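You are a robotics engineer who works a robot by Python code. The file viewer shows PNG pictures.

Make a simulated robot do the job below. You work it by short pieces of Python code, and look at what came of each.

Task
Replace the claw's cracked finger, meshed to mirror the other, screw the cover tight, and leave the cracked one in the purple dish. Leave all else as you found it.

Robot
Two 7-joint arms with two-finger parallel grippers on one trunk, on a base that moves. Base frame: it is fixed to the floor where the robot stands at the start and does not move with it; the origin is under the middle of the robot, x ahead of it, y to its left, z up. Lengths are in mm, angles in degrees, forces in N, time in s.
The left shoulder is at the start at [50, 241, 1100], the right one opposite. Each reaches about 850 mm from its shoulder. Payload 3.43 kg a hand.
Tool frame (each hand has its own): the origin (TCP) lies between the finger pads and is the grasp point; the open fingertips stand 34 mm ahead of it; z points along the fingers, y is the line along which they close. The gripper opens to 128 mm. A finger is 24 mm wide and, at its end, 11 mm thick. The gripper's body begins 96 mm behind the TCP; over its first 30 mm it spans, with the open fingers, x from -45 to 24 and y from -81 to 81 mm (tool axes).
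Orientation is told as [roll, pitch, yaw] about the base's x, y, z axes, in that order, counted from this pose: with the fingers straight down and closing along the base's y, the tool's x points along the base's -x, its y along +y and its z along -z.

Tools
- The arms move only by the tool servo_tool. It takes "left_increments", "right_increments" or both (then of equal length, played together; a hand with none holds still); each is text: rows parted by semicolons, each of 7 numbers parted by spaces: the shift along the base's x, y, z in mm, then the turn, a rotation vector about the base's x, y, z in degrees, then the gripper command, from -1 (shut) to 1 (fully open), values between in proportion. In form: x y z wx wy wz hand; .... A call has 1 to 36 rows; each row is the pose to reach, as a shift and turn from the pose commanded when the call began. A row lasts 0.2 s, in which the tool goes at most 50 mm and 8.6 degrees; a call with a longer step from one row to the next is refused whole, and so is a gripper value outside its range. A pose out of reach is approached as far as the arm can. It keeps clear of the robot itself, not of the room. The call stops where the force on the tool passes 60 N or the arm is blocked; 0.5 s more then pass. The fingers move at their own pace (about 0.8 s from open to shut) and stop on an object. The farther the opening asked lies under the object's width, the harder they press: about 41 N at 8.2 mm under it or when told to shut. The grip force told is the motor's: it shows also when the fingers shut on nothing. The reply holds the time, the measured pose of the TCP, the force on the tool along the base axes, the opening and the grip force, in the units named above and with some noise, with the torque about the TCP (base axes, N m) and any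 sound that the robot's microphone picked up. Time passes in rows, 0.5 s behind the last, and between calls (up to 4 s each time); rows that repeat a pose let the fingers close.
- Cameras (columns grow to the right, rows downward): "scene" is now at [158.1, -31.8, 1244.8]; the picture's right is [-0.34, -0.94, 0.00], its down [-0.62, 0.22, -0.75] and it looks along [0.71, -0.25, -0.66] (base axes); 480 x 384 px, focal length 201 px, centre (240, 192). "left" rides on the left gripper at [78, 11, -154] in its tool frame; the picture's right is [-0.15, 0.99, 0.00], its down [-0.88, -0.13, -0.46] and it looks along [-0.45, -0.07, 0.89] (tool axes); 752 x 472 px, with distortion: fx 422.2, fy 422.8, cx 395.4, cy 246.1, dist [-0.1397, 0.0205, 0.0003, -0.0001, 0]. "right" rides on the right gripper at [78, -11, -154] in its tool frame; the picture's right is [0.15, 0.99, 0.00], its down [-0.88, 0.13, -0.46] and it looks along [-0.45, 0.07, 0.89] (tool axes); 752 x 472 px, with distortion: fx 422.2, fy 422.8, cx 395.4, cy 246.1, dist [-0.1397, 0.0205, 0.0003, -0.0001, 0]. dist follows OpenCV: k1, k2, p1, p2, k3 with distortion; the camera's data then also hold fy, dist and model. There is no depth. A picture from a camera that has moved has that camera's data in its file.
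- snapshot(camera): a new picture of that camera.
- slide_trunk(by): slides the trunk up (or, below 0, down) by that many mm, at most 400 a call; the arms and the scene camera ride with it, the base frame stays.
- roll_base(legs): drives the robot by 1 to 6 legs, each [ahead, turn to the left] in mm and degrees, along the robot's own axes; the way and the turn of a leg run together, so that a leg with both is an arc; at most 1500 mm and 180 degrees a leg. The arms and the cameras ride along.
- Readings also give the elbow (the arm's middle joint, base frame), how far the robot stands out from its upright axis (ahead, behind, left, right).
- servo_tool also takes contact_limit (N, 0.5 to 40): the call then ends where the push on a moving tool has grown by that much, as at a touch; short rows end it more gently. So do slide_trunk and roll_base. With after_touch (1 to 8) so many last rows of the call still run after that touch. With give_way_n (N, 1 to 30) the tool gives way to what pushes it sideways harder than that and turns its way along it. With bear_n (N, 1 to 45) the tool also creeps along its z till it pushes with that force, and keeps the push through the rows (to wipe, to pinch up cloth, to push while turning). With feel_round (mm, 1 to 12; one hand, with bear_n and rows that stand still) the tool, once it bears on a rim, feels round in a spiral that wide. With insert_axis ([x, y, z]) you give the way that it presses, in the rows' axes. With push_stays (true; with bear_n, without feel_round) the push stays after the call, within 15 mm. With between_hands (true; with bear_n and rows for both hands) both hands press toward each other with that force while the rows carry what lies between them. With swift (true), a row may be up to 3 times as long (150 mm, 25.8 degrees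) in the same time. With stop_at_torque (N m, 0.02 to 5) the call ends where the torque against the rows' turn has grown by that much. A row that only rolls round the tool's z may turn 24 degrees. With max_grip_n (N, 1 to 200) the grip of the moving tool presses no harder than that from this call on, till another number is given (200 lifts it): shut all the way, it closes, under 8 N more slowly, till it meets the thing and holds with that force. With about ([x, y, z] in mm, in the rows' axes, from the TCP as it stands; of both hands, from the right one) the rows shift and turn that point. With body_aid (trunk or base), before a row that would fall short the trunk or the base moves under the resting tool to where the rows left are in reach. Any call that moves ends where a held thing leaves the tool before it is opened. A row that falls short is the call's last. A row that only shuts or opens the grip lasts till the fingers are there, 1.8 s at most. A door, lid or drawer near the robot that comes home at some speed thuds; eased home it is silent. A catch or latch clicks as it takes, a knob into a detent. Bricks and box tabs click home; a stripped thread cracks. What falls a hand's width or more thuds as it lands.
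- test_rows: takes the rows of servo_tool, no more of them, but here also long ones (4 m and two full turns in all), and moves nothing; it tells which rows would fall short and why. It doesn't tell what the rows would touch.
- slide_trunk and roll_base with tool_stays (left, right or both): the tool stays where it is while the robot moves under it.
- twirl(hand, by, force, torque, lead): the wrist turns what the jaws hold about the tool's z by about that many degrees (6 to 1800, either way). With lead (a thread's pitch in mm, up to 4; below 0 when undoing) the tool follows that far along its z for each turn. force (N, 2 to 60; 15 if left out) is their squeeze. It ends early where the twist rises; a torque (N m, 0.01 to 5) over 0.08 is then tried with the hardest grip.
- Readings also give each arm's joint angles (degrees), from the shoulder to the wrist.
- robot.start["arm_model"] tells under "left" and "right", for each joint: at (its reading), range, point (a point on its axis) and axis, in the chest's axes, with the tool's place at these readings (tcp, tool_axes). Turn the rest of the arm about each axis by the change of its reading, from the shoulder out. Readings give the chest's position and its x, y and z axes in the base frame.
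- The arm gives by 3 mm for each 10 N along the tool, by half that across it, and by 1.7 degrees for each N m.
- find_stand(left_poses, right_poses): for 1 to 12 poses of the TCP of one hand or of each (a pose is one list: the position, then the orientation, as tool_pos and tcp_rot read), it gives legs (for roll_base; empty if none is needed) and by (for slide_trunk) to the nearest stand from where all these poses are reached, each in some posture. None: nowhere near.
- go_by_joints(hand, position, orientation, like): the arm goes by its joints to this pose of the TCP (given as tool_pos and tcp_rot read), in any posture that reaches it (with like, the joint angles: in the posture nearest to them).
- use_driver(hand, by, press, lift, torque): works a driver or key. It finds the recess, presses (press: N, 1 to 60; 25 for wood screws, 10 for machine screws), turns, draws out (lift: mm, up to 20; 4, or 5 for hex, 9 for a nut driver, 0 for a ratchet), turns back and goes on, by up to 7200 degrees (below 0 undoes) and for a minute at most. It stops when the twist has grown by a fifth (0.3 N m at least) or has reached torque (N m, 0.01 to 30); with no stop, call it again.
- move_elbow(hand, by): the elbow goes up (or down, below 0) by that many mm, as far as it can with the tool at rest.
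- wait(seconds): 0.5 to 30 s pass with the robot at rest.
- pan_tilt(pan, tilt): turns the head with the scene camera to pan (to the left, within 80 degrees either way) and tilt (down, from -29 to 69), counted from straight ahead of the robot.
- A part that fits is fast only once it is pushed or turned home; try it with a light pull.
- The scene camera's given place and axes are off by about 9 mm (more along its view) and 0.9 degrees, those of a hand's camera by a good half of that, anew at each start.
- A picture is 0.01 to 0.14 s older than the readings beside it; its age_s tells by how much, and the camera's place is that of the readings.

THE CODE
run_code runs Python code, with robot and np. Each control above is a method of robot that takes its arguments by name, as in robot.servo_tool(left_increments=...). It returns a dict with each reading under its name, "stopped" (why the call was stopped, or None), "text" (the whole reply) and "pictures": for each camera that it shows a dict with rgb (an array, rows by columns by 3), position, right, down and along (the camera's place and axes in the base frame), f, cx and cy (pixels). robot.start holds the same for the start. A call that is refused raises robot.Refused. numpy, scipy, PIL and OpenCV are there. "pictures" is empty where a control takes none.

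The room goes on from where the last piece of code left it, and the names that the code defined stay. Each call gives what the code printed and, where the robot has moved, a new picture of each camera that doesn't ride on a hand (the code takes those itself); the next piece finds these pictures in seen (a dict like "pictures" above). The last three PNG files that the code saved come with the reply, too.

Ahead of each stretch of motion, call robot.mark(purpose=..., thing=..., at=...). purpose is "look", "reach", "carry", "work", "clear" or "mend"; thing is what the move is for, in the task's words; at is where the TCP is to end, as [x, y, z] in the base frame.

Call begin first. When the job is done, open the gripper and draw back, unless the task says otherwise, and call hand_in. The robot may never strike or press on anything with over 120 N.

Request:
begin()

```text
The code runs in /workdir/runs/start0.
clock: 0.0
left_tool_pos: [607.6, 99.3, 941.8]
left_tcp_rot: [0.1, 0.1, 0.0]
left_ft_force: [0.2, -0.2, -0.2]
left_wrist_torque: [0.0, -0.06, -0.03]
left_grip_width: 128.0
left_grasp_force: 0.1
left_joint angles: [80.6, -1.5, -37.3, 43.5, 41.1, -115.2, 28.8]
left_elbow: [357.2, 220.2, 1064.3]
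right_tool_pos: [382.2, -218.0, 1086.8]
right_tcp_rot: [0.1, -0.1, 0.1]
right_ft_force: [0.0, -0.5, 0.2]
right_wrist_torque: [-0.04, 0.01, 0.0]
right_grip_width: 128.2
right_grasp_force: 0.3
right_joint angles: [111.2, 47.2, -74.0, 105.7, -65.5, 115.2, -113.9]
right_elbow: [256.7, -456.0, 1184.7]
trunk travel left (down, up): [-272.0, 130.0]
robot x, y, heading: [1.7, 4.3, 0.1]
stands out: [655.0, 280.0, 300.0, 523.0]
chest position: [-0.3, 0.1, 1100.4]
chest axes: [[1.0, 0.0, 0.0], [0.0, 1.0, 0.0], [0.0, 0.0, 1.0]]
head pan, tilt: [-19.8, 41.4]
at 0 s; pictures: scene
```

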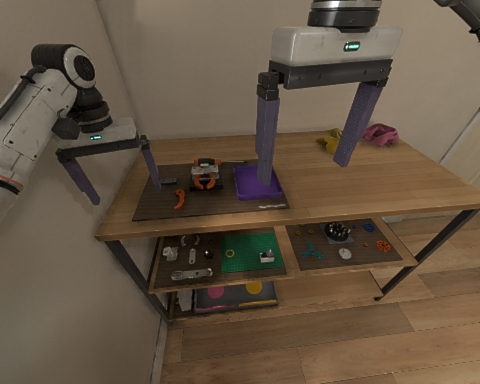

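```python
from PIL import Image
import cv2
def save(p,name,scale=1,crop=None):
    a=p['rgb'] if isinstance(p,dict) else p
    im=Image.fromarray(np.asarray(a).astype(np.uint8))
    if crop: im=im.crop(crop)
    if scale!=1: im=im.resize((int(im.width*scale),int(im.height*scale)),Image.LANCZOS)
    im.save(name)
print({k:v for k,v in robot.start.items() if k not in('pictures','text')})
S=robot.snapshot(camera='scene'); L=robot.snapshot(camera='left'); R=robot.snapshot(camera='right')
print(L['text'])
ps=S['pictures']['scene']; pl=L['pictures']['left']; pr=R['pictures']['right']
for p in (ps,pl,pr): print({k:v for k,v in p.items() if k!='rgb'})
save(ps,'s.png',6,(120,130,320,240)); save(pl,'l.png',2); save(pr,'r.png',2)
```

```text
{'stopped': None, 'clock': 0.0, 'left_tool_pos': [607.6, 99.3, 941.8], 'left_tcp_rot': [0.1, 0.1, 0.0], 'left_ft_force': [0.2, -0.2, -0.2], 'left_wrist_torque': [0.0, -0.06, -0.03], 'left_grip_width': 128.0, 'left_grasp_force': 0.1, 'left_joint angles': [80.6, -1.5, -37.3, 43.5, 41.1, -115.2, 28.8], 'left_elbow': [357.2, 220.2, 1064.3], 'right_tool_pos': [382.2, -218.0, 1086.8], 'right_tcp_rot': [0.1, -0.1, 0.1], 'right_ft_force': [0.0, -0.5, 0.2], 'right_wrist_torque': [-0.04, 0.01, 0.0], 'right_grip_width': 128.2, 'right_grasp_force': 0.3, 'right_joint angles': [111.2, 47.2, -74.0, 105.7, -65.5, 115.2, -113.9], 'right_elbow': [256.7, -456.0, 1184.7], 'trunk travel left (down, up)': [-272.0, 130.0], 'robot x, y, heading': [1.7, 4.3, 0.1], 'stands out': [655.0, 280.0, 300.0, 523.0], 'chest position': [-0.3, 0.1, 1100.4], 'chest axes': [[1.0, 0.0, 0.0], [0.0, 1.0, 0.0], [0.0, 0.0, 1.0]], 'head pan, tilt': [-19.8, 41.4], 'arm_model': {'left': {'at': [80.62, -1.47, -37.3, 43.54, 41.06, -115.17, 28.8], 'range': [[-66.0, 170.0], [-23.0, 147.0], [-147.0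, 147.0], [2.0, 144.0], [-164.0, 164.0], [-115.0, 115.0], [-172.0, 172.0]], 'point': [[50.0, 176.8, 0.0], [50.0, 241.2, 0.0], [141.7, 238.8, -15.2], [358.0, 221.1, -34.8], [446.2, 187.7, -7.7], [608.1, 98.8, 78.8], [608.0, 98.8, 23.8]], 'axis': [[0.0, -1.0, 0.0], [0.163, 0.0, 0.9866], [-0.9863, 0.0256, 0.163], [-0.1189, -0.7952, -0.5945], [-0.7938, 0.4359, -0.4242], [-0.4815, -0.8765, 0.0004], [0.0012, -0.0002, 1.0]], 'slides': [False, False, False, False, False, False, False], 'tcp': [607.8, 98.8, -157.2], 'tool_axes': [[-1.0, -0.0003, 0.0012], [-0.0003, 1.0, 0.0002], [-0.0012, 0.0002, -1.0]]}, 'right': {'at': [111.21, 47.22, -74.02, 105.69, -65.5, 115.16, -113.87], 'range': [[-66.0, 170.0], [-23.0, 147.0], [-147.0, 147.0], [2.0, 144.0], [-164.0, 164.0], [-115.0, 115.0], [-172.0, 172.0]], 'point': [[50.0, -176.7, 0.0], [50.0, -241.1, 0.0], [108.9, -309.4, 22.9], [257.4, -455.6, 86.4], [307.8, -386.8, 134.9], [382.5, -218.1, 221.8], [382.5, -218.0, 166.8]], 'axis': [[0.0, -1.0, 0.0], [0.3618, 0.0, -0.9322], [0.6332, -0.734, 0.2458], [-0.5362, -0.187, 0.8231], [0.3661, 0.8271, 0.4264], [-0.9144, 0.4048, 0.0], [0.0006, 0.0012, -1.0]], 'slides': [False, False, False, False, False, False, False], 'tcp': [382.6, -217.8, -14.2], 'tool_axes': [[-1.0, 0.0001, -0.0006], [0.0001, 1.0, 0.0012], [0.0006, 0.0012, -1.0]]}}}
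taken
{'position': array([ 158.1,  -31.8, 1244.8]), 'right': array([-0.3391, -0.9408,  0.    ]), 'down': array([-0.6222,  0.2243, -0.7501]), 'along': array([ 0.7056, -0.2544, -0.6613]), 'f': 201.1, 'cx': 240.0, 'cy': 192.0, 'age_s': 0.029}
{'position': array([ 530.6,  109.1, 1096.4]), 'right': array([ 1.460e-01,  9.893e-01, -9.000e-04]), 'down': array([ 0.881 , -0.1296,  0.4551]), 'along': array([ 0.4501, -0.0672, -0.8905]), 'f': 422.2, 'cx': 395.4, 'cy': 246.1, 'fy': 422.8, 'dist': array([-1.397e-01,  2.050e-02,  3.000e-04, -1.000e-04,  0.000e+00]), 'model': 'radial', 'age_s': 0.033}
{'position': array([ 305. , -229.4, 1240.2]), 'right': array([-0.1478,  0.989 ,  0.0011]), 'down': array([0.88  , 0.131 , 0.4566]), 'along': array([ 0.4514,  0.0685, -0.8897]), 'f': 422.2, 'cx': 395.4, 'cy': 246.1, 'fy': 422.8, 'dist': array([-1.397e-01,  2.050e-02,  3.000e-04, -1.000e-04,  0.000e+00]), 'model': 'radial', 'age_s': 0.029}
at 0 s; pictures: s.png, l.png, r.png
```

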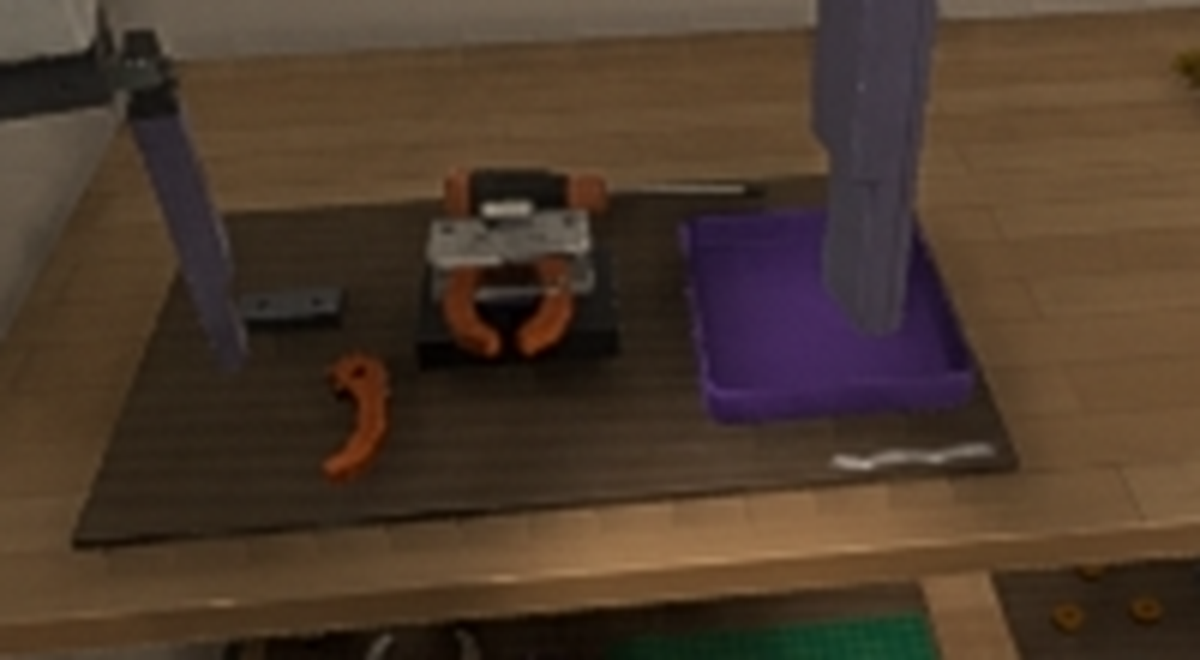

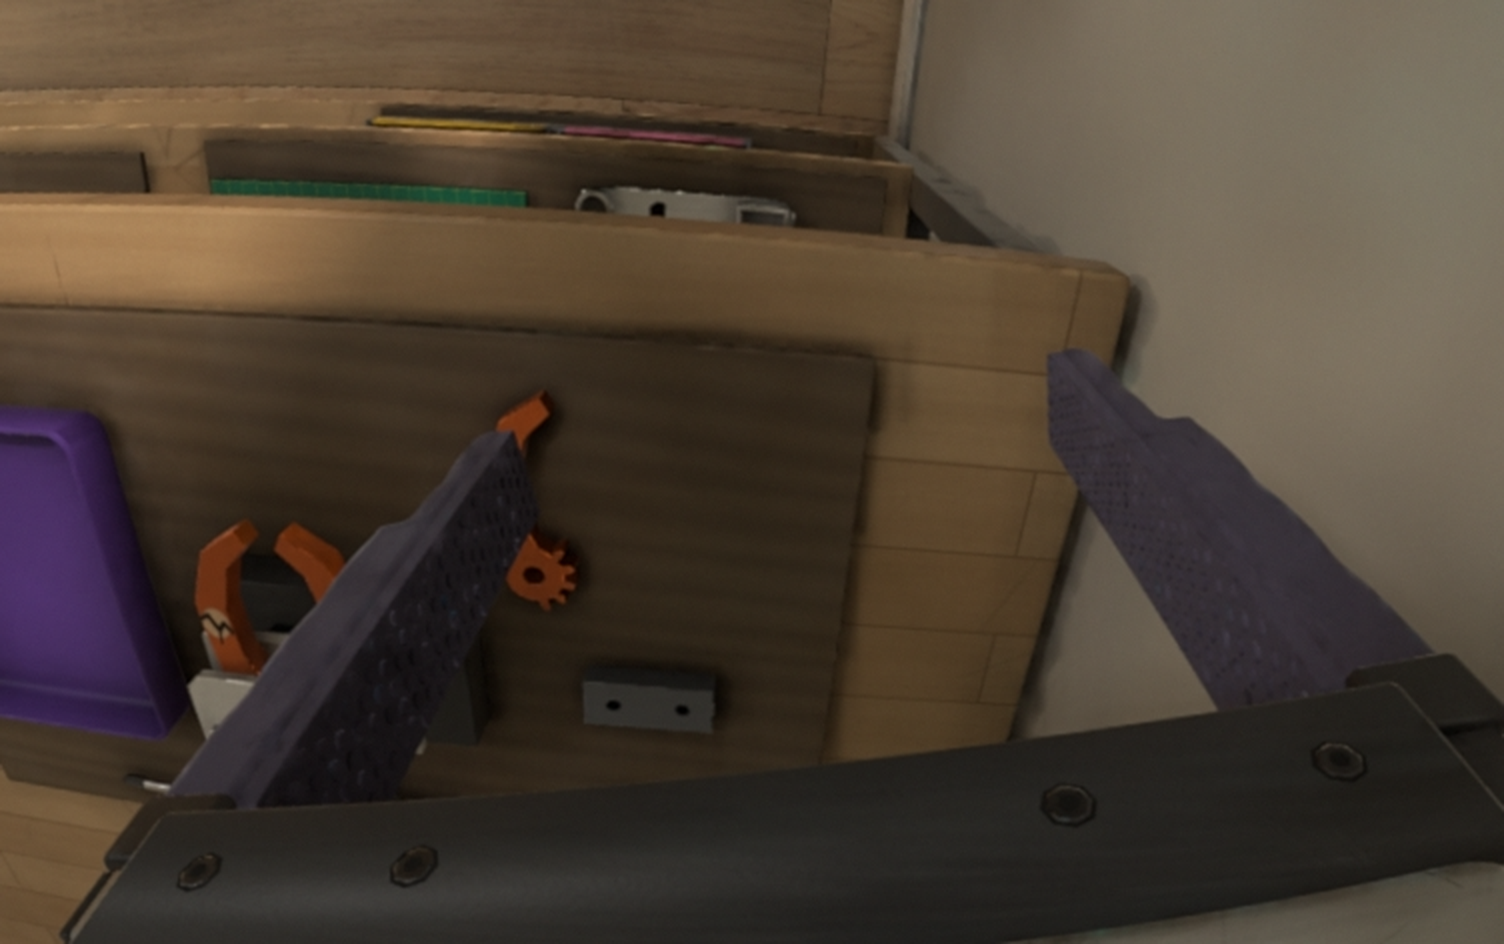

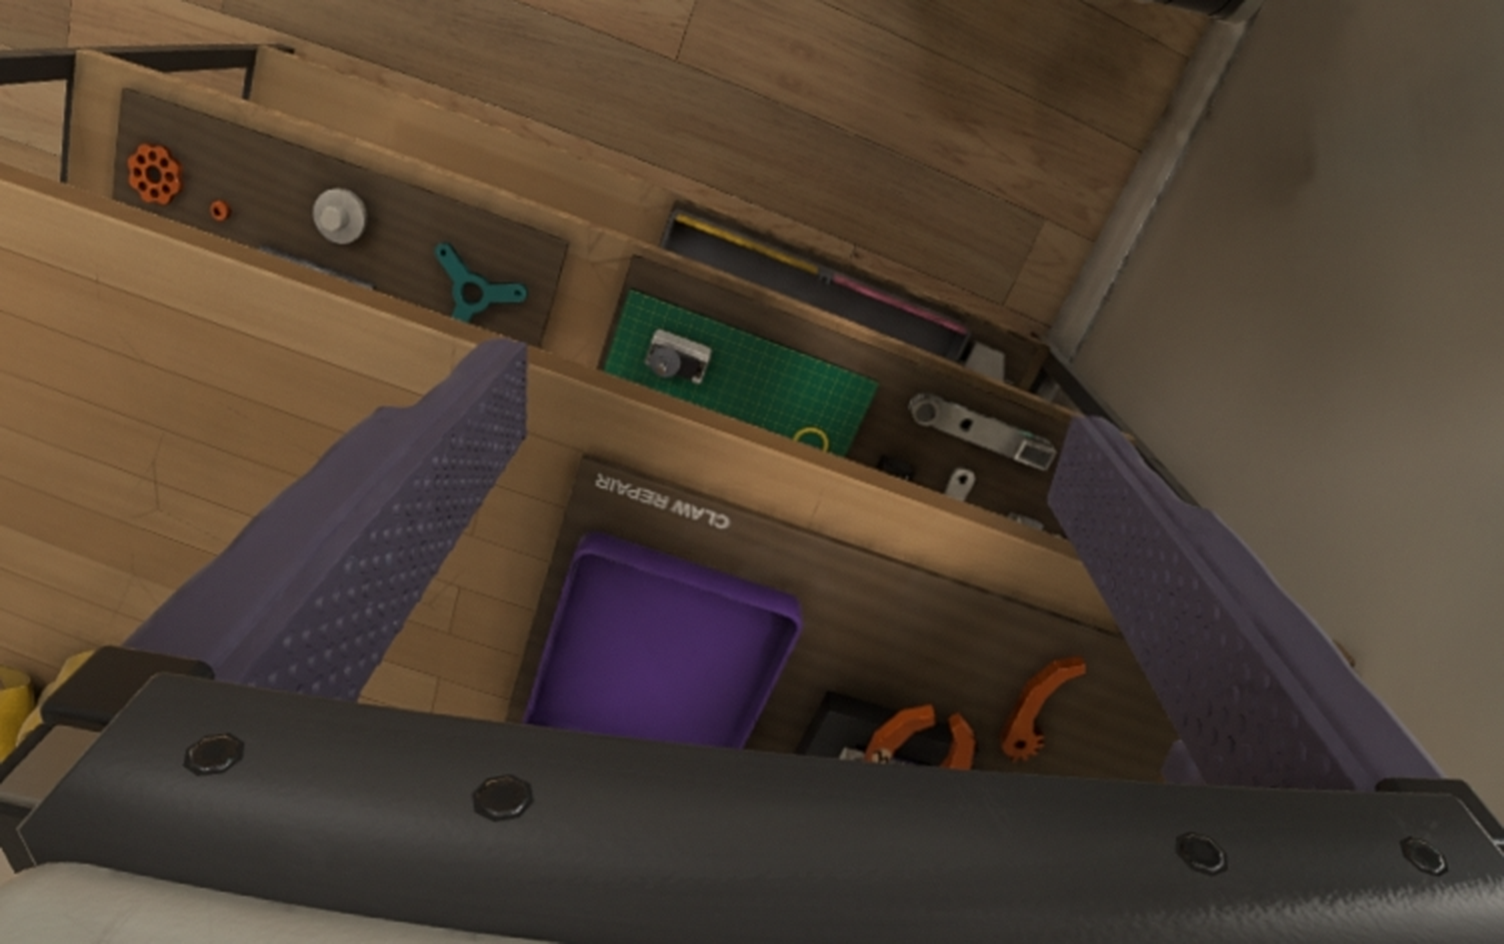

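```python
from scipy.spatial.transform import Rotation as Rot
np.set_printoptions(precision=2,suppress=True,linewidth=160)
def K(p): return np.array([[p['f'],0,p['cx']],[0,p.get('fy',p['f']),p['cy']],[0,0,1.]])
def D(p): return np.array(p.get('dist',np.zeros(5)),float)
def ray(p,u,v):
    x,y=cv2.undistortPointsIter(np.array([[[u,v]]],float),K(p),D(p),None,None,(3,100,1e-10))[0,0]
    d=x*p['right']+y*p['down']+p['along']; return np.array(p['position'],float),d/np.linalg.norm(d)
def onz(p,u,v,z):
    o,d=ray(p,u,v); return o+d*(z-o[2])/d[2]
def proj(p,X):
    X=np.atleast_2d(np.array(X,float))-p['position']
    c=np.stack([X@p['right'],X@p['down'],X@p['along']],1)
    uv=cv2.projectPoints(c,np.zeros(3),np.zeros(3),K(p),D(p))[0][:,0]
    return uv if len(uv)>1 else uv[0]
def tri(*obs):
    A=np.zeros((3,3));b=np.zeros(3);rs=[ray(*o) for o in obs]
    for o,d in rs:
        M=np.eye(3)-np.outer(d,d);A+=M;b+=M@o
    X=np.linalg.solve(A,b)
    return X,np.array([np.linalg.norm(np.cross(X-o,d)) for o,d in rs])
def snap(cam,n=4):
    ps=[robot.snapshot(camera=cam)['pictures'][cam] for _ in range(n)]
    p=dict(ps[-1]); p['rgb']=np.mean([q['rgb'].astype(float) for q in ps],0)
    for k in('position','right','down','along'): p[k]=np.mean([q[k] for q in ps],0)
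    return p
ps=snap('scene',8); pl=snap('left'); pr=snap('right')
print('hole',tri((pl,533/2,575/2),(pr,1021/2,744/2),(ps,120+357/6,130+372/6)))
print('hole',tri((pl,533/2,575/2),(pr,1021/2,744/2)))
print('mat corner',tri((pl,875/2,358/2),(ps,120+75/6,130+543/6)))
print('mat corner R',tri((pr,583/2,456/2),(ps,120+1018/6,130+467/6)))
print('crack',tri((pl,215/2,625/2),(pr,881/2,756/2)))
print(robot.snapshot(camera='scene').keys())
save(ps,'s.png',10,(150,145,270,215)); save(pl,'l.png',4,(50,180,400,420)); save(ps,'r.png',3)
```

```text
hole (array([687.77, -14.33, 817.19]), array([5.61, 1.67, 4.87]))
hole (array([687.21, -14.91, 821.84]), array([3.03, 3.03]))
mat corner (array([631.11, 129.65, 792.25]), array([4.33, 4.33]))
mat corner R (array([ 518.57, -320.65,  798.41]), array([5.34, 5.34]))
crack (array([ 667.2 , -120.26,  865.93]), array([2.52, 2.52]))
dict_keys(['stopped', 'text', 'taken', 'pictures'])
at 0 s; pictures: s.png, l.png, r.png
```

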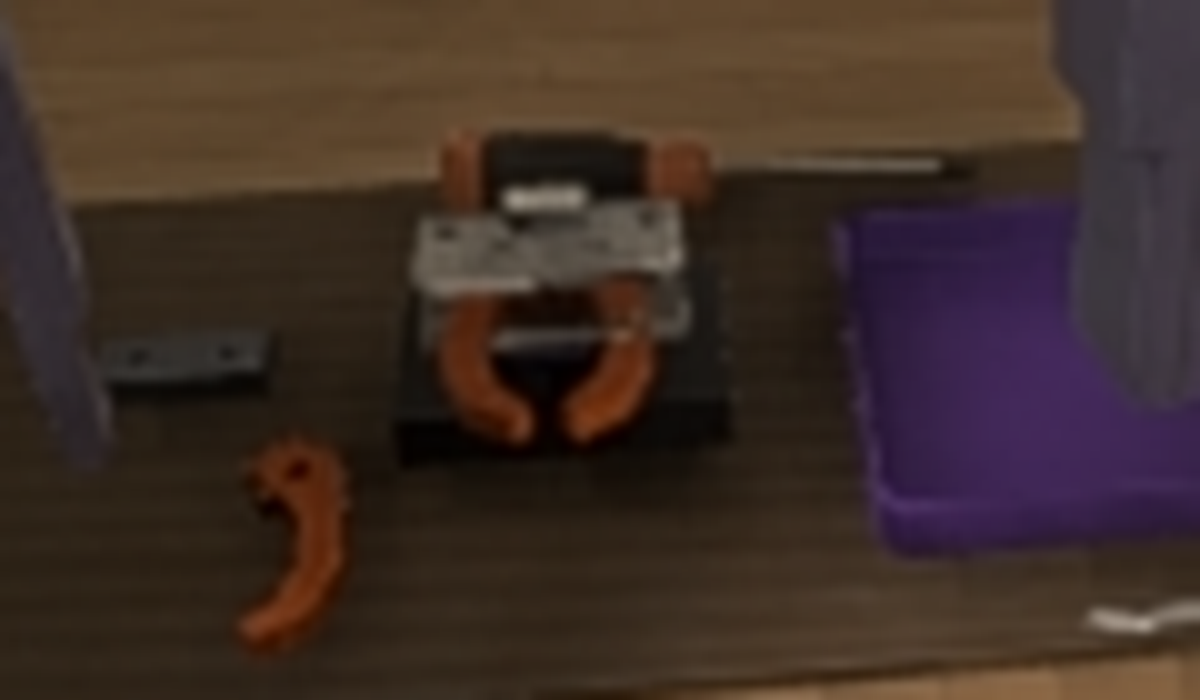

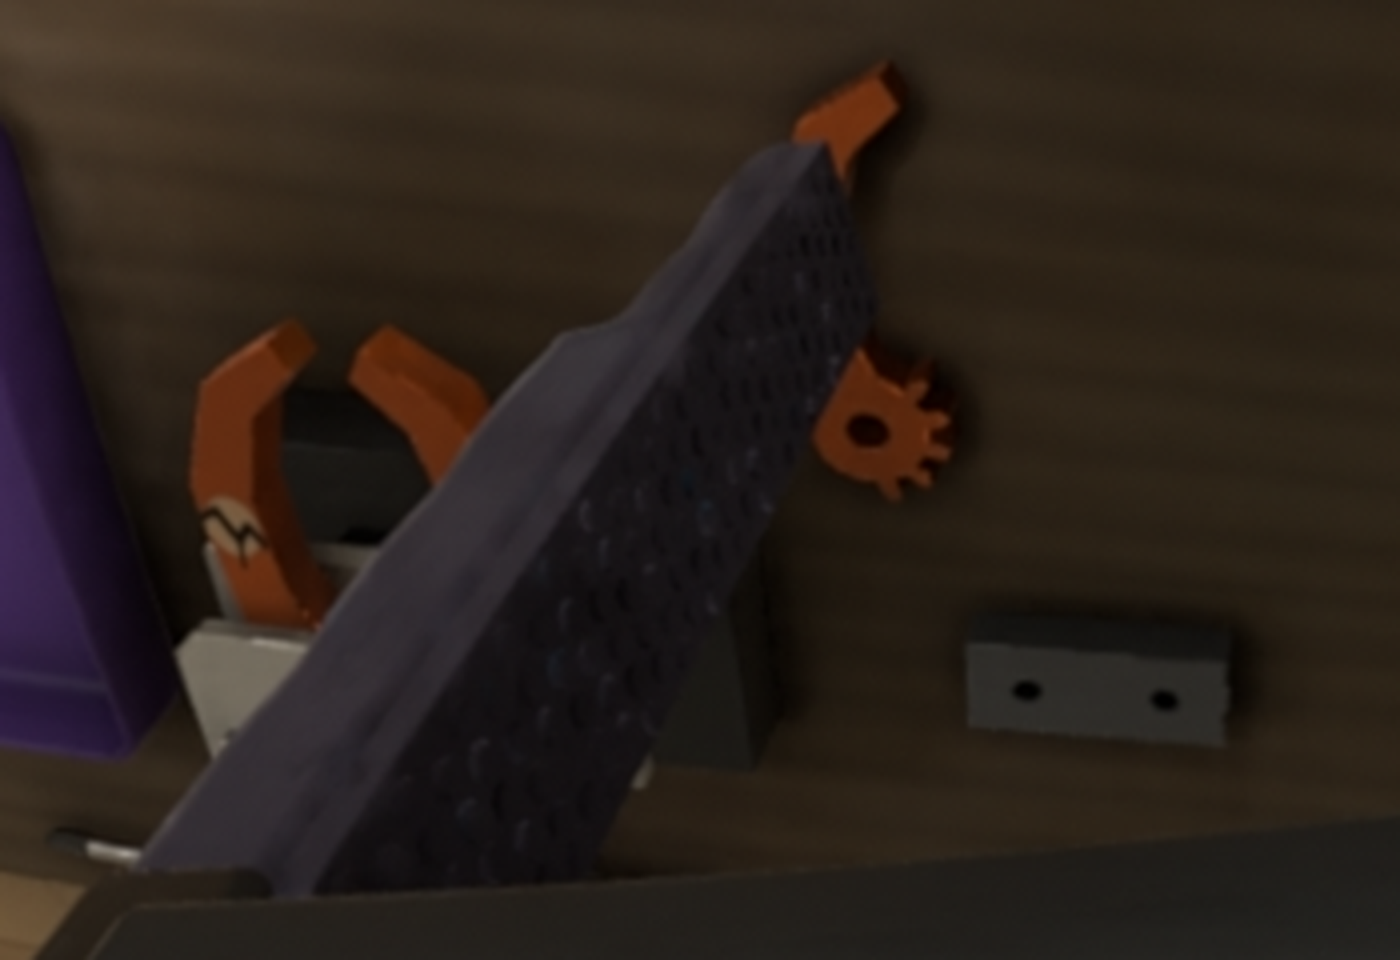

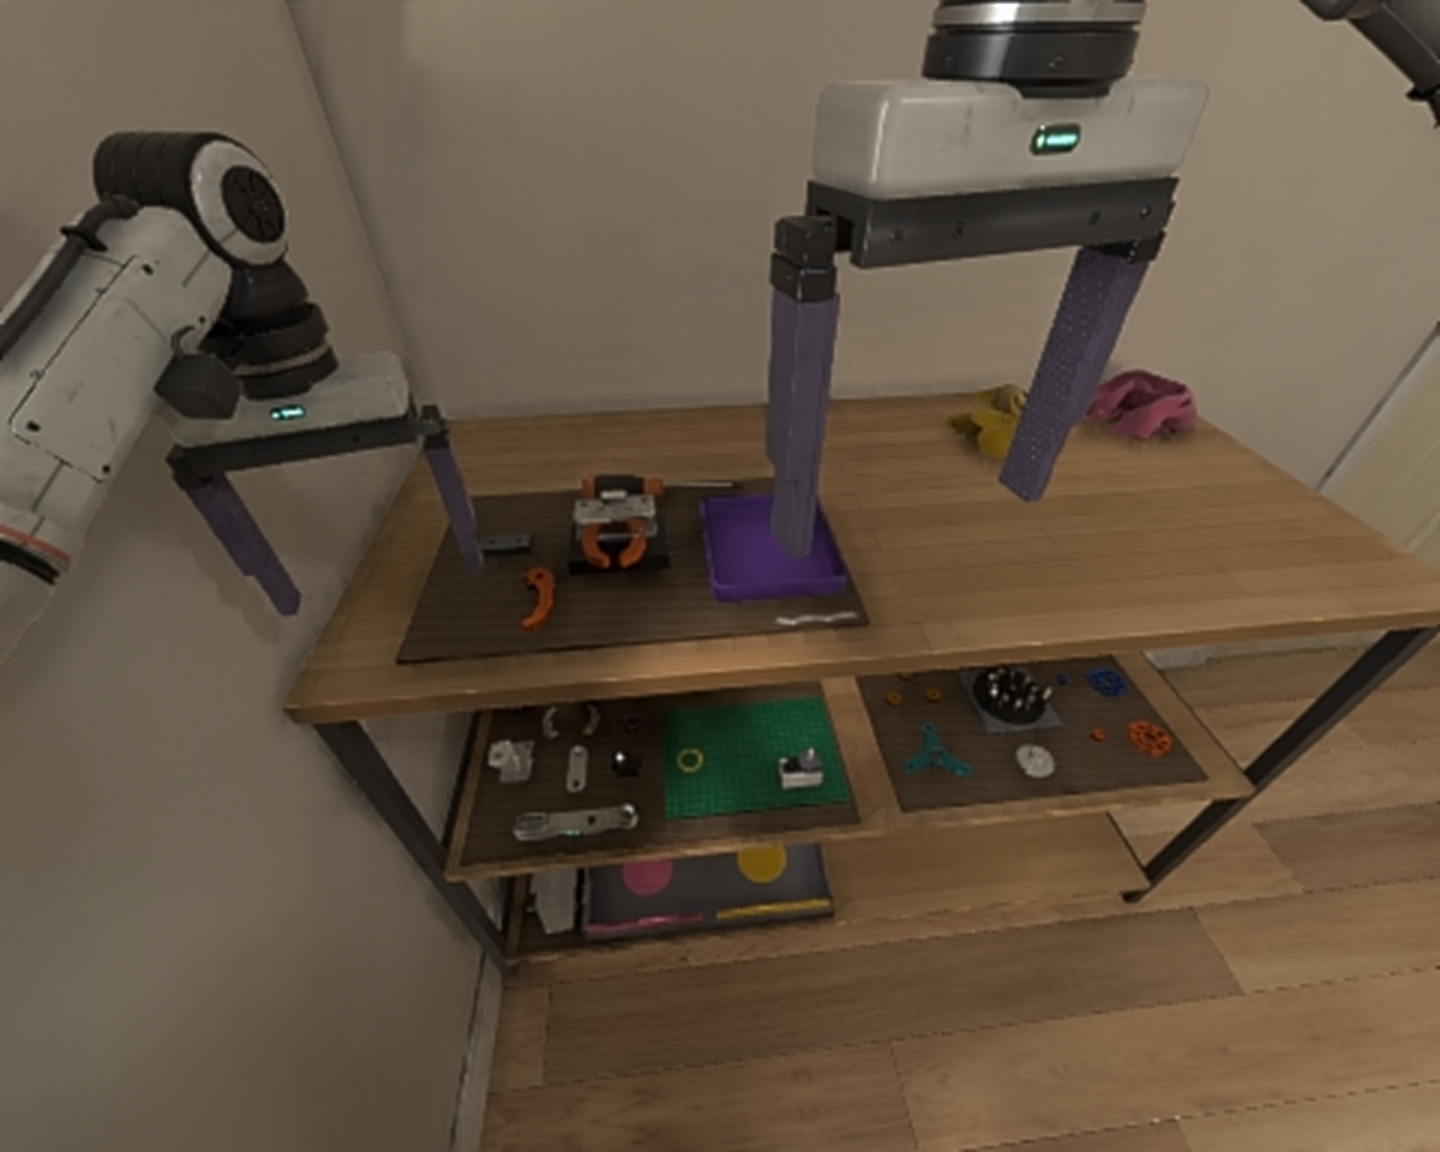

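```python
zt=800
def s3(u,v,z): return onz(ps,u/3,v/3,z)
for n,(u,v,z) in dict(tFL=(287,708,zt),tFR=(1440,608,zt),tBL=(435,422,zt),tBR=(1180,395,zt),mFL=(398,659,zt),mFR=(868,624,zt),
   dishFL=(712,586,825),dishFR=(846,578,825),dishBL=(700,500,825),wallfloor1=(497,975,0),wallfloor2=(470,1150,0),legFL=(512,972,0),legFR=(1140,897,0)).items(): print(n,s3(u,v,z))
def s10(u,v,z): return onz(ps,150+u/10,145+v/10,z)
for n,(u,v,z) in dict(butt=(442,170,817),hfront=(712,170,817),tip=(975,167,817),scrL=(445,232,872),scrR=(648,216,872),tab=(545,195,890),restL=(138,357,812),restR=(232,352,812)).items(): print(n,s10(u,v,z))
print(tri((pl,50+48/4,180+838/4),(ps,150+97.5,145+16.7)))
print(tri((pl,50+1027/4,180+690/4),(ps,150+23.2,145+35.2)))
print(tri((pl,50+1163/4,180+700/4),(ps,150+13.8,145+35.7)))
print('wall',onz(pr,1255/2,10/2,60),onz(pr,1070/2,355/2,60), onz(pl,927/2,0,60),onz(pl,910/2,145/2,60))
```

```text
tFL [596.12 221.42 800.  ]
tFR [ 328.07 -898.    800.  ]
tBL [1128.14   93.91  800.  ]
tBR [  804.22 -1091.17   800.  ]
mFL [624.13 130.29 800.  ]
mFR [ 511.55 -320.13  800.  ]
dishFL [ 594.13 -180.23  825.  ]
dishFR [ 558.25 -316.49  825.  ]
dishBL [ 747.07 -218.05  825.  ]
wallfloor1 [609.22 228.15   0.  ]
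wallfloor2 [388.18 284.04   0.  ]
legFL [604.92 202.55   0.  ]
legFR [ 320.65 -959.19    0.  ]
butt [839.94 -89.11 817.  ]
hfront [ 804.49 -187.46  817.  ]
tip [ 771.93 -284.04  817.  ]
scrL [715.46 -76.13 872.  ]
scrR [ 702.06 -140.26  872.  ]
tab [ 698.21 -107.36  890.  ]
restL [765.59  30.75 812.  ]
restR [757.39  -0.29 812.  ]
(array([ 795.35, -293.97,  803.96]), array([2.83, 2.83]))
(array([763.86,  -2.29, 811.23]), array([3.88, 3.88]))
(array([767.62,  28.21, 814.53]), array([4.12, 4.12]))
wall [110.91 359.31  60.  ] [618.  235.8  60. ] [471.13 269.58  60.  ] [625.69 234.6   60.  ]
at 0 s; pictures: none, as the robot has not moved
```

```python
from scipy.optimize import least_squares
AM=robot.start['arm_model']
R0=np.diag([-1.,1,-1])
def rpy2R(r): return Rot.from_euler('xyz',r,degrees=True).as_matrix()@R0
def R2rpy(R): return Rot.from_matrix(R@R0.T).as_euler('xyz',degrees=True)
def Rz(a): return Rot.from_euler('z',a,degrees=True).as_matrix()
def RV(v): return Rot.from_rotvec(v,degrees=True).as_matrix()
def fk(h,q):
    m=AM[h];Rr=np.eye(3);t=np.zeros(3);pts=[]
    for i in range(7):
        p=np.array(m['point'][i]);a=np.array(m['axis'][i]);a=a/np.linalg.norm(a)
        pts.append(Rr@p+t)
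        Ri=cv2.Rodrigues(a*np.radians(q[i]-m['at'][i]))[0]
        t=t+Rr@(p-Ri@p);Rr=Rr@Ri
    return Rr@np.array(m['tcp'])+t,Rr@np.array(m['tool_axes']).T,np.array(pts)
for h in AM:
    P=np.array(AM[h]['point']);print(h,np.linalg.norm(P[3]-P[1]),np.linalg.norm(P[5]-P[3]),np.linalg.norm(P[5]-AM[h]['tcp']))
    print(fk(h,np.zeros(7)))
print(robot.find_stand(left_poses=[[710,-80,1030,0,0,0]],right_poses=[[820,-170,840,0,0,76]]))
print(robot.find_stand(right_poses=[[710,-80,1030,0,0,0]],left_poses=[[820,-170,840,0,0,-104]]))
```

```text
left 310.61076929172947 300.6863149529755 236.00019067788907
(array([  49.9 ,  241.17, -845.98]), array([[-1., -0., -0.],
       [-0.,  1.,  0.],
       [ 0.,  0., -1.]]), array([[  50.  ,  176.8 ,    0.  ],
       [  50.  ,  241.2 ,    0.  ],
       [  49.95,  241.19,  -92.98],
       [  69.97,  241.19, -309.97],
       [  49.94,  241.23, -406.03],
       [  49.9 ,  241.23, -609.98],
       [  49.88,  241.2 , -664.98]]))
right 310.6283470644622 300.6483327743562 236.00021186431167
(array([  50.05, -241.07, -845.97]), array([[-1., -0.,  0.],
       [-0.,  1.,  0.],
       [-0.,  0., -1.]]), array([[  50.  , -176.7 ,    0.  ],
       [  50.  , -241.1 ,    0.  ],
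       [  50.04, -241.11,  -93.05],
       [  69.99, -241.07, -309.99],
       [  49.94, -241.09, -406.03],
       [  50.03, -241.05, -609.97],
       [  50.03, -241.09, -664.97]]))
{'stopped': None, 'text': 'legs: [[0.0, -18.4], [237.2, 0.0], [0.0, 18.4]]\nby: 100.0', 'legs': [[0.0, -18.4], [237.2, 0.0], [0.0, 18.4]], 'by': 100.0, 'pictures': {}}
{'stopped': None, 'text': 'legs: None\nby: None', 'legs': None, 'by': None, 'pictures': {}}
at 0 s; pictures: scene
```

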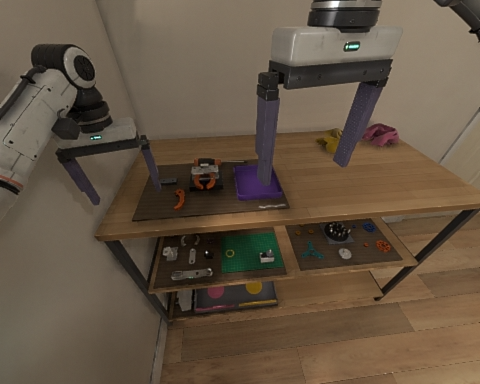

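```python
TH=-13.8
EA=Rz(TH)@[1,0,0]; EB=Rz(TH)@[0,1,0]; EZ=np.array([0,0,1.])
def T(a,b,z): return a*EA+b*EB+z*EZ
def AB(X): return np.asarray(X)@Rz(TH)
def endlegs(legs):
    x=y=h=0
    for d,t in legs:
        x+=d*np.cos(np.radians(h+t/2));y+=d*np.sin(np.radians(h+t/2));h+=t
    return AB([x,y,0])[:2],h-TH
for a in (760,800,840,880,920,960,1000,1050):
    r=robot.find_stand(left_poses=[list(T(a,100,900))+[0,0,0]],right_poses=[list(T(a,-380,900))+[0,0,0]])
    print(a,r['legs'] and endlegs(r['legs']),r['by'])
# analytic IK
def axes0(h):
    m=AM[h];Rr=np.eye(3);out=[]
    for i in range(7):
        a=np.array(m['axis'][i]);a/=np.linalg.norm(a);out.append(Rr@a);Rr=Rr@RV(a*-m['at'][i])
    return np.round(out)
print(axes0('left'),axes0('right'))
```

```text
760 (array([236.44, -19.02]), -1.1999999999999975) 0.0
800 (array([236.44, -19.02]), -1.1999999999999975) 0.0
840 (array([236.44, -19.02]), -1.1999999999999975) 0.0
880 None None
920 None None
960 None None
1000 None None
1050 None None
[[ 0. -1.  0.]
 [ 1.  0. -0.]
 [ 0. -0.  1.]
 [ 0. -1. -0.]
 [ 0.  0.  1.]
 [ 0. -1. -0.]
 [ 0. -0.  1.]] [[ 0. -1.  0.]
 [-1.  0. -0.]
 [ 0.  0. -1.]
 [-0. -1. -0.]
 [ 0.  0. -1.]
 [ 0. -1. -0.]
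 [ 0.  0. -1.]]
at 0 s; pictures: scene
```

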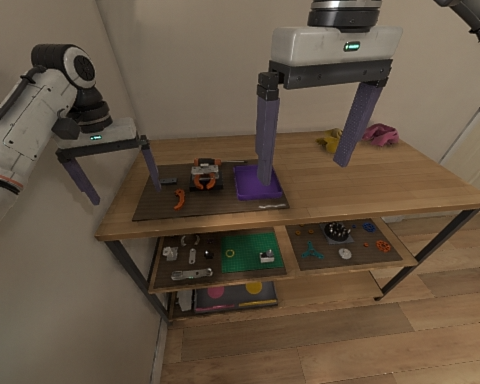

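```python
def Ry(a): return RV([0,a,0])
def ikall(h,P,R,chest,head,step=6):
    Rc=Rz(head);p=Rc.T@(np.array(P,float)-chest);Rt=Rc.T@R
    s=1 if h=='left' else -1
    Sh=np.array([50,241.2*s,0]);W=p-236*Rt[:,2]-Sh;d=np.linalg.norm(W)
    l1=np.hypot(310,20);l2=np.hypot(300,20);c=(d*d-l1*l1-l2*l2)/(2*l1*l2)
    if c>1: return []
    q4=np.degrees(np.arccos(c)+np.arctan(20/310)+np.arctan(20/300))
    e0=np.array([20,0,-310.]);w0=e0+Ry(-q4)@[-20,0,-300]
    def fr(w,e):
        a=w/np.linalg.norm(w);b=e-a*(e@a);b/=np.linalg.norm(b);return np.stack([a,b,np.cross(a,b)],1)
    F0=fr(w0,e0);F1=fr(W,np.array([0,0,-1.]));out=[];rg=np.array(AM[h]['range'])
    for sw in range(-150,151,step):
        Rs=RV(F1[:,0]*sw*s)@F1@F0.T
        e=Rot.from_matrix(Rs).as_euler('YXZ',degrees=True)
        Rw=(Rs@Ry(-q4)).T@Rt@R0.T
        w=Rot.from_matrix(Rw).as_euler('ZYZ',degrees=True)
        for ee in (e,[e[0]+180,180-e[1],e[2]+180]):
            for ww in (w,[w[0]+180,-w[1],w[2]+180]):
                q=np.array([-ee[0],s*ee[1],s*ee[2],q4,s*ww[0],-ww[1],s*ww[2]]);q=(q+180)%360-180
                mg=min((q-rg[:,0]).min(),(rg[:,1]-q).min())
                if mg>=0: out.append((sw,q,mg,Rc@(Sh+Rs@e0)+chest))
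    return out
def rep(n,h,P,R,chest,head):
    o=ikall(h,P,R,chest,head);print(n,h,len(o))
    for sg in(-1,1):
        oo=[x for x in o if np.sign(x[1][5])==sg]
        if oo:
            for x in (min(oo,key=lambda x:abs(x[0]-t)) for t in (0,60)): print('   sw',x[0],x[1].round(),'mg',round(x[2]),'elb',AB(x[3]).round())
ch=T(236,-45,1220)
def dn(y): return Rz(TH+y)@R0
q=ikall('right',T(712,96,1030),dn(0),ch,TH)[0][1];print(AB(Rz(TH)@fk('right',q)[0]+ch))
rep('drv90','left',T(828,28,835),dn(90),ch,TH)
rep('drv-90','left',T(828,28,835),dn(-90),ch,TH)
rep('scrL','right',T(712,96,1030),dn(0),ch,TH)
rep('scrR','right',T(715,30,1030),dn(0),ch,TH)
rep('rest','left',T(736,211,860),dn(0),ch,TH)
rep('cover0','left',T(720,63,915),dn(0),ch,TH)
rep('cover90','left',T(720,63,915),dn(90),ch,TH)
rep('new','left',T(640,140,836),dn(0),ch,TH)
rep('dish','left',T(690,-105,850),dn(0),ch,TH)
def hor(az):
    z=Rz(TH+az)@[1,0,0];x=-EZ;return np.stack([x,np.cross(z,x),z],1)
for az in(-30,-60): rep('ho%d'%az,'left',T(740,-80,985),hor(az),ch,TH)
rep('ho','right',T(740,-80,1050),dn(0),ch,TH)
rep('ho up','right',T(740,-80,1130),dn(0),ch,TH)
```

```text
[ 712.05   95.97 1030.06]
drv90 left 53
   sw 0 [ 54. -14. -10.  40.   0. -96. 107.] mg 9 elb [ 541.  117. 1061.]
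   sw 60 [ 66.   1. -66.  40.  57. -86. 125.] mg 24 elb [ 573.  185. 1103.]
   sw -18 [ 54. -20.   7.  40. 163.  95. -79.] mg 1 elb [ 534.   91. 1065.]
   sw 60 [  66.    1.  -66.   40. -123.   86.  -55.] mg 24 elb [ 573.  185. 1103.]
drv-90 left 53
   sw 0 [ 54. -14. -10.  40.   0. -96. -73.] mg 9 elb [ 541.  117. 1061.]
   sw 60 [ 66.   1. -66.  40.  57. -86. -55.] mg 24 elb [ 573.  185. 1103.]
   sw -18 [ 54. -20.   7.  40. 163.  95. 101.] mg 1 elb [ 534.   91. 1065.]
   sw 60 [  66.    1.  -66.   40. -123.   86.  125.] mg 24 elb [ 573.  185. 1103.]
scrL right 28
   sw 54 [  80.  -23.  -59.   48.   58. -108.   62.] mg 0 elb [ 563. -151. 1182.]
   sw 60 [  82.  -21.  -63.   48.   64. -106.   64.] mg 2 elb [ 567. -156. 1191.]
   sw 54 [  80.  -23.  -59.   48. -122.  108. -118.] mg 0 elb [ 563. -151. 1182.]
   sw 60 [  82.  -21.  -63.   48. -116.  106. -116.] mg 2 elb [ 567. -156. 1191.]
scrR right 34
   sw 54 [  76.  -10.  -59.   65.   61. -113.   65.] mg 2 elb [ 582. -217. 1157.]
   sw 60 [  79.   -8.  -63.   65.   67. -110.   67.] mg 5 elb [ 586. -224. 1170.]
   sw 54 [  76.  -10.  -59.   65. -119.  113. -115.] mg 2 elb [ 582. -217. 1157.]
   sw 60 [  79.   -8.  -63.   65. -113.  110. -113.] mg 5 elb [ 586. -224. 1170.]
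rest left 40
   sw -30 [  36.  -19.   24.   88.  -32. -114.  -24.] mg 1 elb [475. 104. 992.]
   sw 60 [ 49.  38. -50.  88.  58. -99.  36.] mg 16 elb [ 486.  374. 1061.]
   sw -30 [ 36. -19.  24.  88. 148. 114. 156.] mg 1 elb [475. 104. 992.]
   sw 60 [  49.   38.  -50.   88. -122.   99. -144.] mg 16 elb [ 486.  374. 1061.]
cover0 left 34
   sw 48 [  53.   18.  -50.   90.   52. -112.   52.] mg 3 elb [ 534.  277. 1051.]
   sw 60 [  61.   23.  -62.   90.   62. -105.   57.] mg 10 elb [ 546.  299. 1085.]
   sw 48 [  53.   18.  -50.   90. -128.  112. -128.] mg 3 elb [ 534.  277. 1051.]
   sw 60 [  61.   23.  -62.   90. -118.  105. -123.] mg 10 elb [ 546.  299. 1085.]
cover90 left 34
   sw 48 [  53.   18.  -50.   90.   52. -112.  142.] mg 3 elb [ 534.  277. 1051.]
   sw 60 [  61.   23.  -62.   90.   62. -105.  147.] mg 10 elb [ 546.  299. 1085.]
   sw 48 [  53.   18.  -50.   90. -128.  112.  -38.] mg 3 elb [ 534.  277. 1051.]
   sw 60 [  61.   23.  -62.   90. -118.  105.  -33.] mg 10 elb [ 546.  299. 1085.]
new left 34
   sw 36 [  24.   25.  -33.  109.   36. -114.   41.] mg 1 elb [420. 316. 966.]
   sw 60 [  40.   38.  -56.  109.   54. -100.   55.] mg 15 elb [ 458.  376. 1034.]
   sw 36 [  24.   25.  -33.  109. -144.  114. -139.] mg 1 elb [420. 316. 966.]
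   sw 60 [  40.   38.  -56.  109. -126.  100. -125.] mg 15 elb [ 458.  376. 1034.]
dish left 49
   sw 0 [  34.  -23.  -30.   70.    0. -111.   37.] mg 0 elb [460.  67. 997.]
   sw 60 [ 61.  -2. -74.  70.  57. -94.  67.] mg 21 elb [ 559.  165. 1074.]
   sw 18 [  41.  -15.  -42.   70. -162.  109. -132.] mg 2 elb [ 491.  105. 1005.]
   sw 60 [  61.   -2.  -74.   70. -123.   94. -113.] mg 21 elb [ 559.  165. 1074.]
ho-30 left 53
   sw 0 [ -2.   2. -32. 111.  -7. -19.   7.] mg 25 elb [290. 194. 909.]
   sw 60 [ 39.  29. -81. 111. -48. -49.  91.] mg 33 elb [ 464.  330. 1003.]
   sw 6 [   0.    6.  -36.  111.  162.   20. -158.] mg 2 elb [304. 215. 910.]
   sw 60 [ 39.  29. -81. 111. 132.  49. -89.] mg 32 elb [ 464.  330. 1003.]
ho-60 left 54
   sw 0 [  6.  -1. -12. 102.  75. -50. -67.] mg 22 elb [336. 185. 914.]
   sw 60 [  33.   35.  -62.  102.  151.   -5. -105.] mg 13 elb [ 439.  362. 1006.]
   sw 0 [   6.   -1.  -12.  102. -105.   50.  113.] mg 22 elb [336. 185. 914.]
   sw 60 [ 33.  35. -62. 102. -29.   5.  75.] mg 42 elb [ 439.  362. 1006.]
ho right 32
   sw 60 [  78.    8.  -60.   77.   71. -114.   61.] mg 1 elb [ 591. -313. 1168.]
   sw 60 [  78.    8.  -60.   77.   71. -114.   61.] mg 1 elb [ 591. -313. 1168.]
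   sw 60 [  78.    8.  -60.   77. -109.  114. -119.] mg 1 elb [ 591. -313. 1168.]
   sw 60 [  78.    8.  -60.   77. -109.  114. -119.] mg 1 elb [ 591. -313. 1168.]
ho up right 28
   sw 72 [  94.    9.  -67.   71.   85. -114.   62.] mg 1 elb [ 594. -314. 1247.]
   sw 72 [  94.    9.  -67.   71.   85. -114.   62.] mg 1 elb [ 594. -314. 1247.]
   sw 72 [  94.    9.  -67.   71.  -95.  114. -118.] mg 1 elb [ 594. -314. 1247.]
   sw 72 [  94.    9.  -67.   71.  -95.  114. -118.] mg 1 elb [ 594. -314. 1247.]
at 0 s; pictures: none, as the robot has not moved
```

```python
import itertools,time
poses=[('drv','left',T(828,28,835),dn(90)),('scrL','right',T(712,96,1035),dn(0)),('scrR','right',T(715,30,1035),dn(0)),
('rest','left',T(736,211,860),dn(0)),('cov','left',T(720,63,930),dn(0)),('new','left',T(640,140,836),dn(0)),('newup','left',T(640,120,920),dn(0)),('dish','left',T(690,-90,850),dn(0))]
for a0,b0,hd in itertools.product((205,235),(-50,-80,-110,-140),(0,8,16)):
    ch=T(a0,b0,1220);s=''
    for n,h,P,R in poses:
        best=None
        for cz in ((1220,1120) if n=='drv' else (1220,)):
            o=[x for x in ikall(h,P,R,T(a0,b0,cz),TH+hd,10) if x[2]>2 and x[0]>=20]
            if o: best=min(o,key=lambda x:x[0]);break
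        s+=' %s:'%n+('----' if best is None else '%d/%d%s'%(AB(best[3])[1],best[1][3],'*' if cz<1200 else ''))
    print(a0,b0,hd,s)
```

```text
205 -50 0  drv:130/31* scrL:---- scrR:-198/53 rest:288/78 cov:266/82 new:315/101 newup:355/106 dish:108/65
205 -50 8  drv:---- scrL:-148/49 scrR:-224/66 rest:254/67 cov:231/71 new:277/93 newup:344/97 dish:112/52
205 -50 16  drv:---- scrL:-169/64 scrR:-244/78 rest:243/53 cov:174/58 new:237/83 newup:309/88 dish:----
205 -80 0  drv:107/21 scrL:---- scrR:-197/43 rest:270/78 cov:256/84 new:298/102 newup:343/107 dish:99/70
205 -80 8  drv:---- scrL:-151/37 scrR:-224/59 rest:237/66 cov:220/73 new:260/94 newup:332/99 dish:89/58
205 -80 16  drv:---- scrL:-159/55 scrR:-234/72 rest:226/52 cov:183/61 new:220/84 newup:297/89 dish:114/44
205 -110 0  drv:99/28 scrL:---- scrR:---- rest:224/76 cov:244/86 new:279/102 newup:329/108 dish:89/75
205 -110 8  drv:---- scrL:---- scrR:-213/50 rest:219/65 cov:209/75 new:242/94 newup:318/99 dish:80/64
205 -110 16  drv:---- scrL:-149/44 scrR:-234/65 rest:209/50 cov:170/62 new:202/84 newup:283/90 dish:81/51
205 -140 0  drv:88/32 scrL:---- scrR:---- rest:205/74 cov:232/87 new:258/102 newup:313/108 dish:78/79
205 -140 8  drv:---- scrL:---- scrR:-210/38 rest:201/63 cov:217/76 new:222/93 newup:303/99 dish:69/68
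205 -140 16  drv:---- scrL:-158/27 scrR:-224/56 rest:190/48 cov:157/64 new:184/84 newup:267/90 dish:56/56
235 -50 0  drv:142/40 scrL:-164/45 scrR:-223/63 rest:325/87 cov:278/90 new:324/108 newup:365/113 dish:118/74
235 -50 8  drv:128/26* scrL:-169/60 scrR:-233/75 rest:262/77 cov:265/80 new:316/100 newup:355/105 dish:108/63
235 -50 16  drv:---- scrL:-176/72 scrR:-250/85 rest:253/65 cov:229/69 new:276/92 newup:322/96 dish:144/50
235 -80 0  drv:131/45 scrL:---- scrR:-211/55 rest:307/86 cov:269/92 new:306/109 newup:353/114 dish:108/79
235 -80 8  drv:120/33* scrL:-158/50 scrR:-234/68 rest:244/76 cov:256/83 new:299/101 newup:344/106 dish:100/68
235 -80 16  drv:---- scrL:-176/64 scrR:-251/79 rest:236/65 cov:218/72 new:259/92 newup:330/97 dish:119/57
235 -110 0  drv:119/48 scrL:---- scrR:-226/46 rest:259/85 cov:277/94 new:286/109 newup:339/115 dish:122/83
235 -110 8  drv:96/23 scrL:---- scrR:-234/60 rest:226/75 cov:244/84 new:281/101 newup:330/107 dish:89/73
235 -110 16  drv:---- scrL:-167/54 scrR:-241/73 rest:218/63 cov:206/73 new:241/93 newup:316/98 dish:78/62
235 -140 0  drv:106/51 scrL:---- scrR:---- rest:239/83 cov:265/95 new:265/109 newup:323/115 dish:112/87
235 -140 8  drv:86/28 scrL:---- scrR:-223/51 rest:207/73 cov:232/85 new:261/101 newup:314/107 dish:78/78
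235 -140 16  drv:---- scrL:-166/42 scrR:-242/65 rest:200/61 cov:193/75 new:221/92 newup:301/98 dish:67/67
at 0 s; pictures: none, as the robot has not moved
```

```python
LOG=[]
def show(r,hands=('left','right')):
    global last
    last=r;LOG.append({k:v for k,v in r.items() if k!='pictures'})
    print('t',r.get('clock'),'stopped:',r['stopped'],'| base',r.get('robot x, y, heading'),'chest',r.get('chest position'))
    for h in hands:
        print(' ',h,'ab',AB(r[h+'_tool_pos']).round(1),'rot',r[h+'_tcp_rot'],'F',r[h+'_ft_force'],'M',r[h+'_wrist_torque'],'w',r[h+'_grip_width'],'g',r[h+'_grasp_force'])
        print('      q',r[h+'_joint angles'],'elb ab',AB(r[h+'_elbow']).round())
    known=('stopped','text','pictures','clock','robot x, y, heading','chest position','chest axes','head pan, tilt','stands out','trunk travel left (down, up)')
    ex={k:v for k,v in r.items() if k not in known and not any(k==h+s for h in('left','right') for s in('_tool_pos','_tcp_rot','_ft_force','_wrist_torque','_grip_width','_grasp_force','_joint angles','_elbow'))}
    if ex: print('  extra',ex)
PIC={'l0':pl,'r0':pr,'s0':ps}
robot.mark(purpose='reach',thing='screwdriver',at=list(T(828,28,835).round()))
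r=robot.roll_base(legs=[[0,-19]]);show(r);print(r['text'])
PIC['l1']=p=snap('left',6);PIC['s1']=snap('scene',6);PIC['r1']=snap('right',4)
save(p,'l.png',2);save(p,'l2.png',5,(260,220,540,420))
```

```text
t 1.6 stopped: None | base [-0.1, -3.5, -18.9] chest [-0.1, 0.4, 1100.4]
  left ab [615.2  41.3 942.5] rot [0.2, 0.1, -19.0] F [-0.3, -0.6, -0.4] M [0.0, 0.02, 0.01] w 128.0 g 0.0
      q [80.6, -1.5, -37.3, 43.5, 41.0, -115.2, 28.8] elb ab [ 377.  185. 1066.]
  right ab [ 361.8 -251.  1087. ] rot [0.1, 0.0, -19.1] F [1.1, 0.5, -0.2] M [0.01, 0.02, 0.0] w 128.2 g 0.1
      q [111.2, 47.2, -74.0, 105.7, -65.5, 115.1, -113.9] elb ab [ 215. -477. 1186.]
clock: 1.6
left_tool_pos: [607.3, -106.6, 942.5]
left_tcp_rot: [0.2, 0.1, -19.0]
left_ft_force: [-0.3, -0.6, -0.4]
left_wrist_torque: [0.0, 0.02, 0.01]
left_grip_width: 128.0
left_grasp_force: 0.0
left_joint angles: [80.6, -1.5, -37.3, 43.5, 41.0, -115.2, 28.8]
left_elbow: [410.2, 89.7, 1065.7]
right_tool_pos: [291.5, -330.1, 1087.0]
right_tcp_rot: [0.1, 0.0, -19.1]
right_ft_force: [1.1, 0.5, -0.2]
right_wrist_torque: [0.01, 0.02, 0.0]
right_grip_width: 128.2
right_grasp_force: 0.1
right_joint angles: [111.2, 47.2, -74.0, 105.7, -65.5, 115.1, -113.9]
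right_elbow: [95.1, -514.8, 1185.9]
trunk travel left (down, up): [-272.0, 130.0]
robot x, y, heading: [-0.1, -3.5, -18.9]
stands out: [655.0, 280.0, 300.0, 523.0]
chest position: [-0.1, 0.4, 1100.4]
chest axes: [[0.945, -0.3271, -0.0001], [0.3271, 0.945, -0.0004], [0.0002, 0.0003, 1.0]]
head pan, tilt: [-19.8, 41.4]
at 2 s; pictures: scene, l.png, l2.png
```

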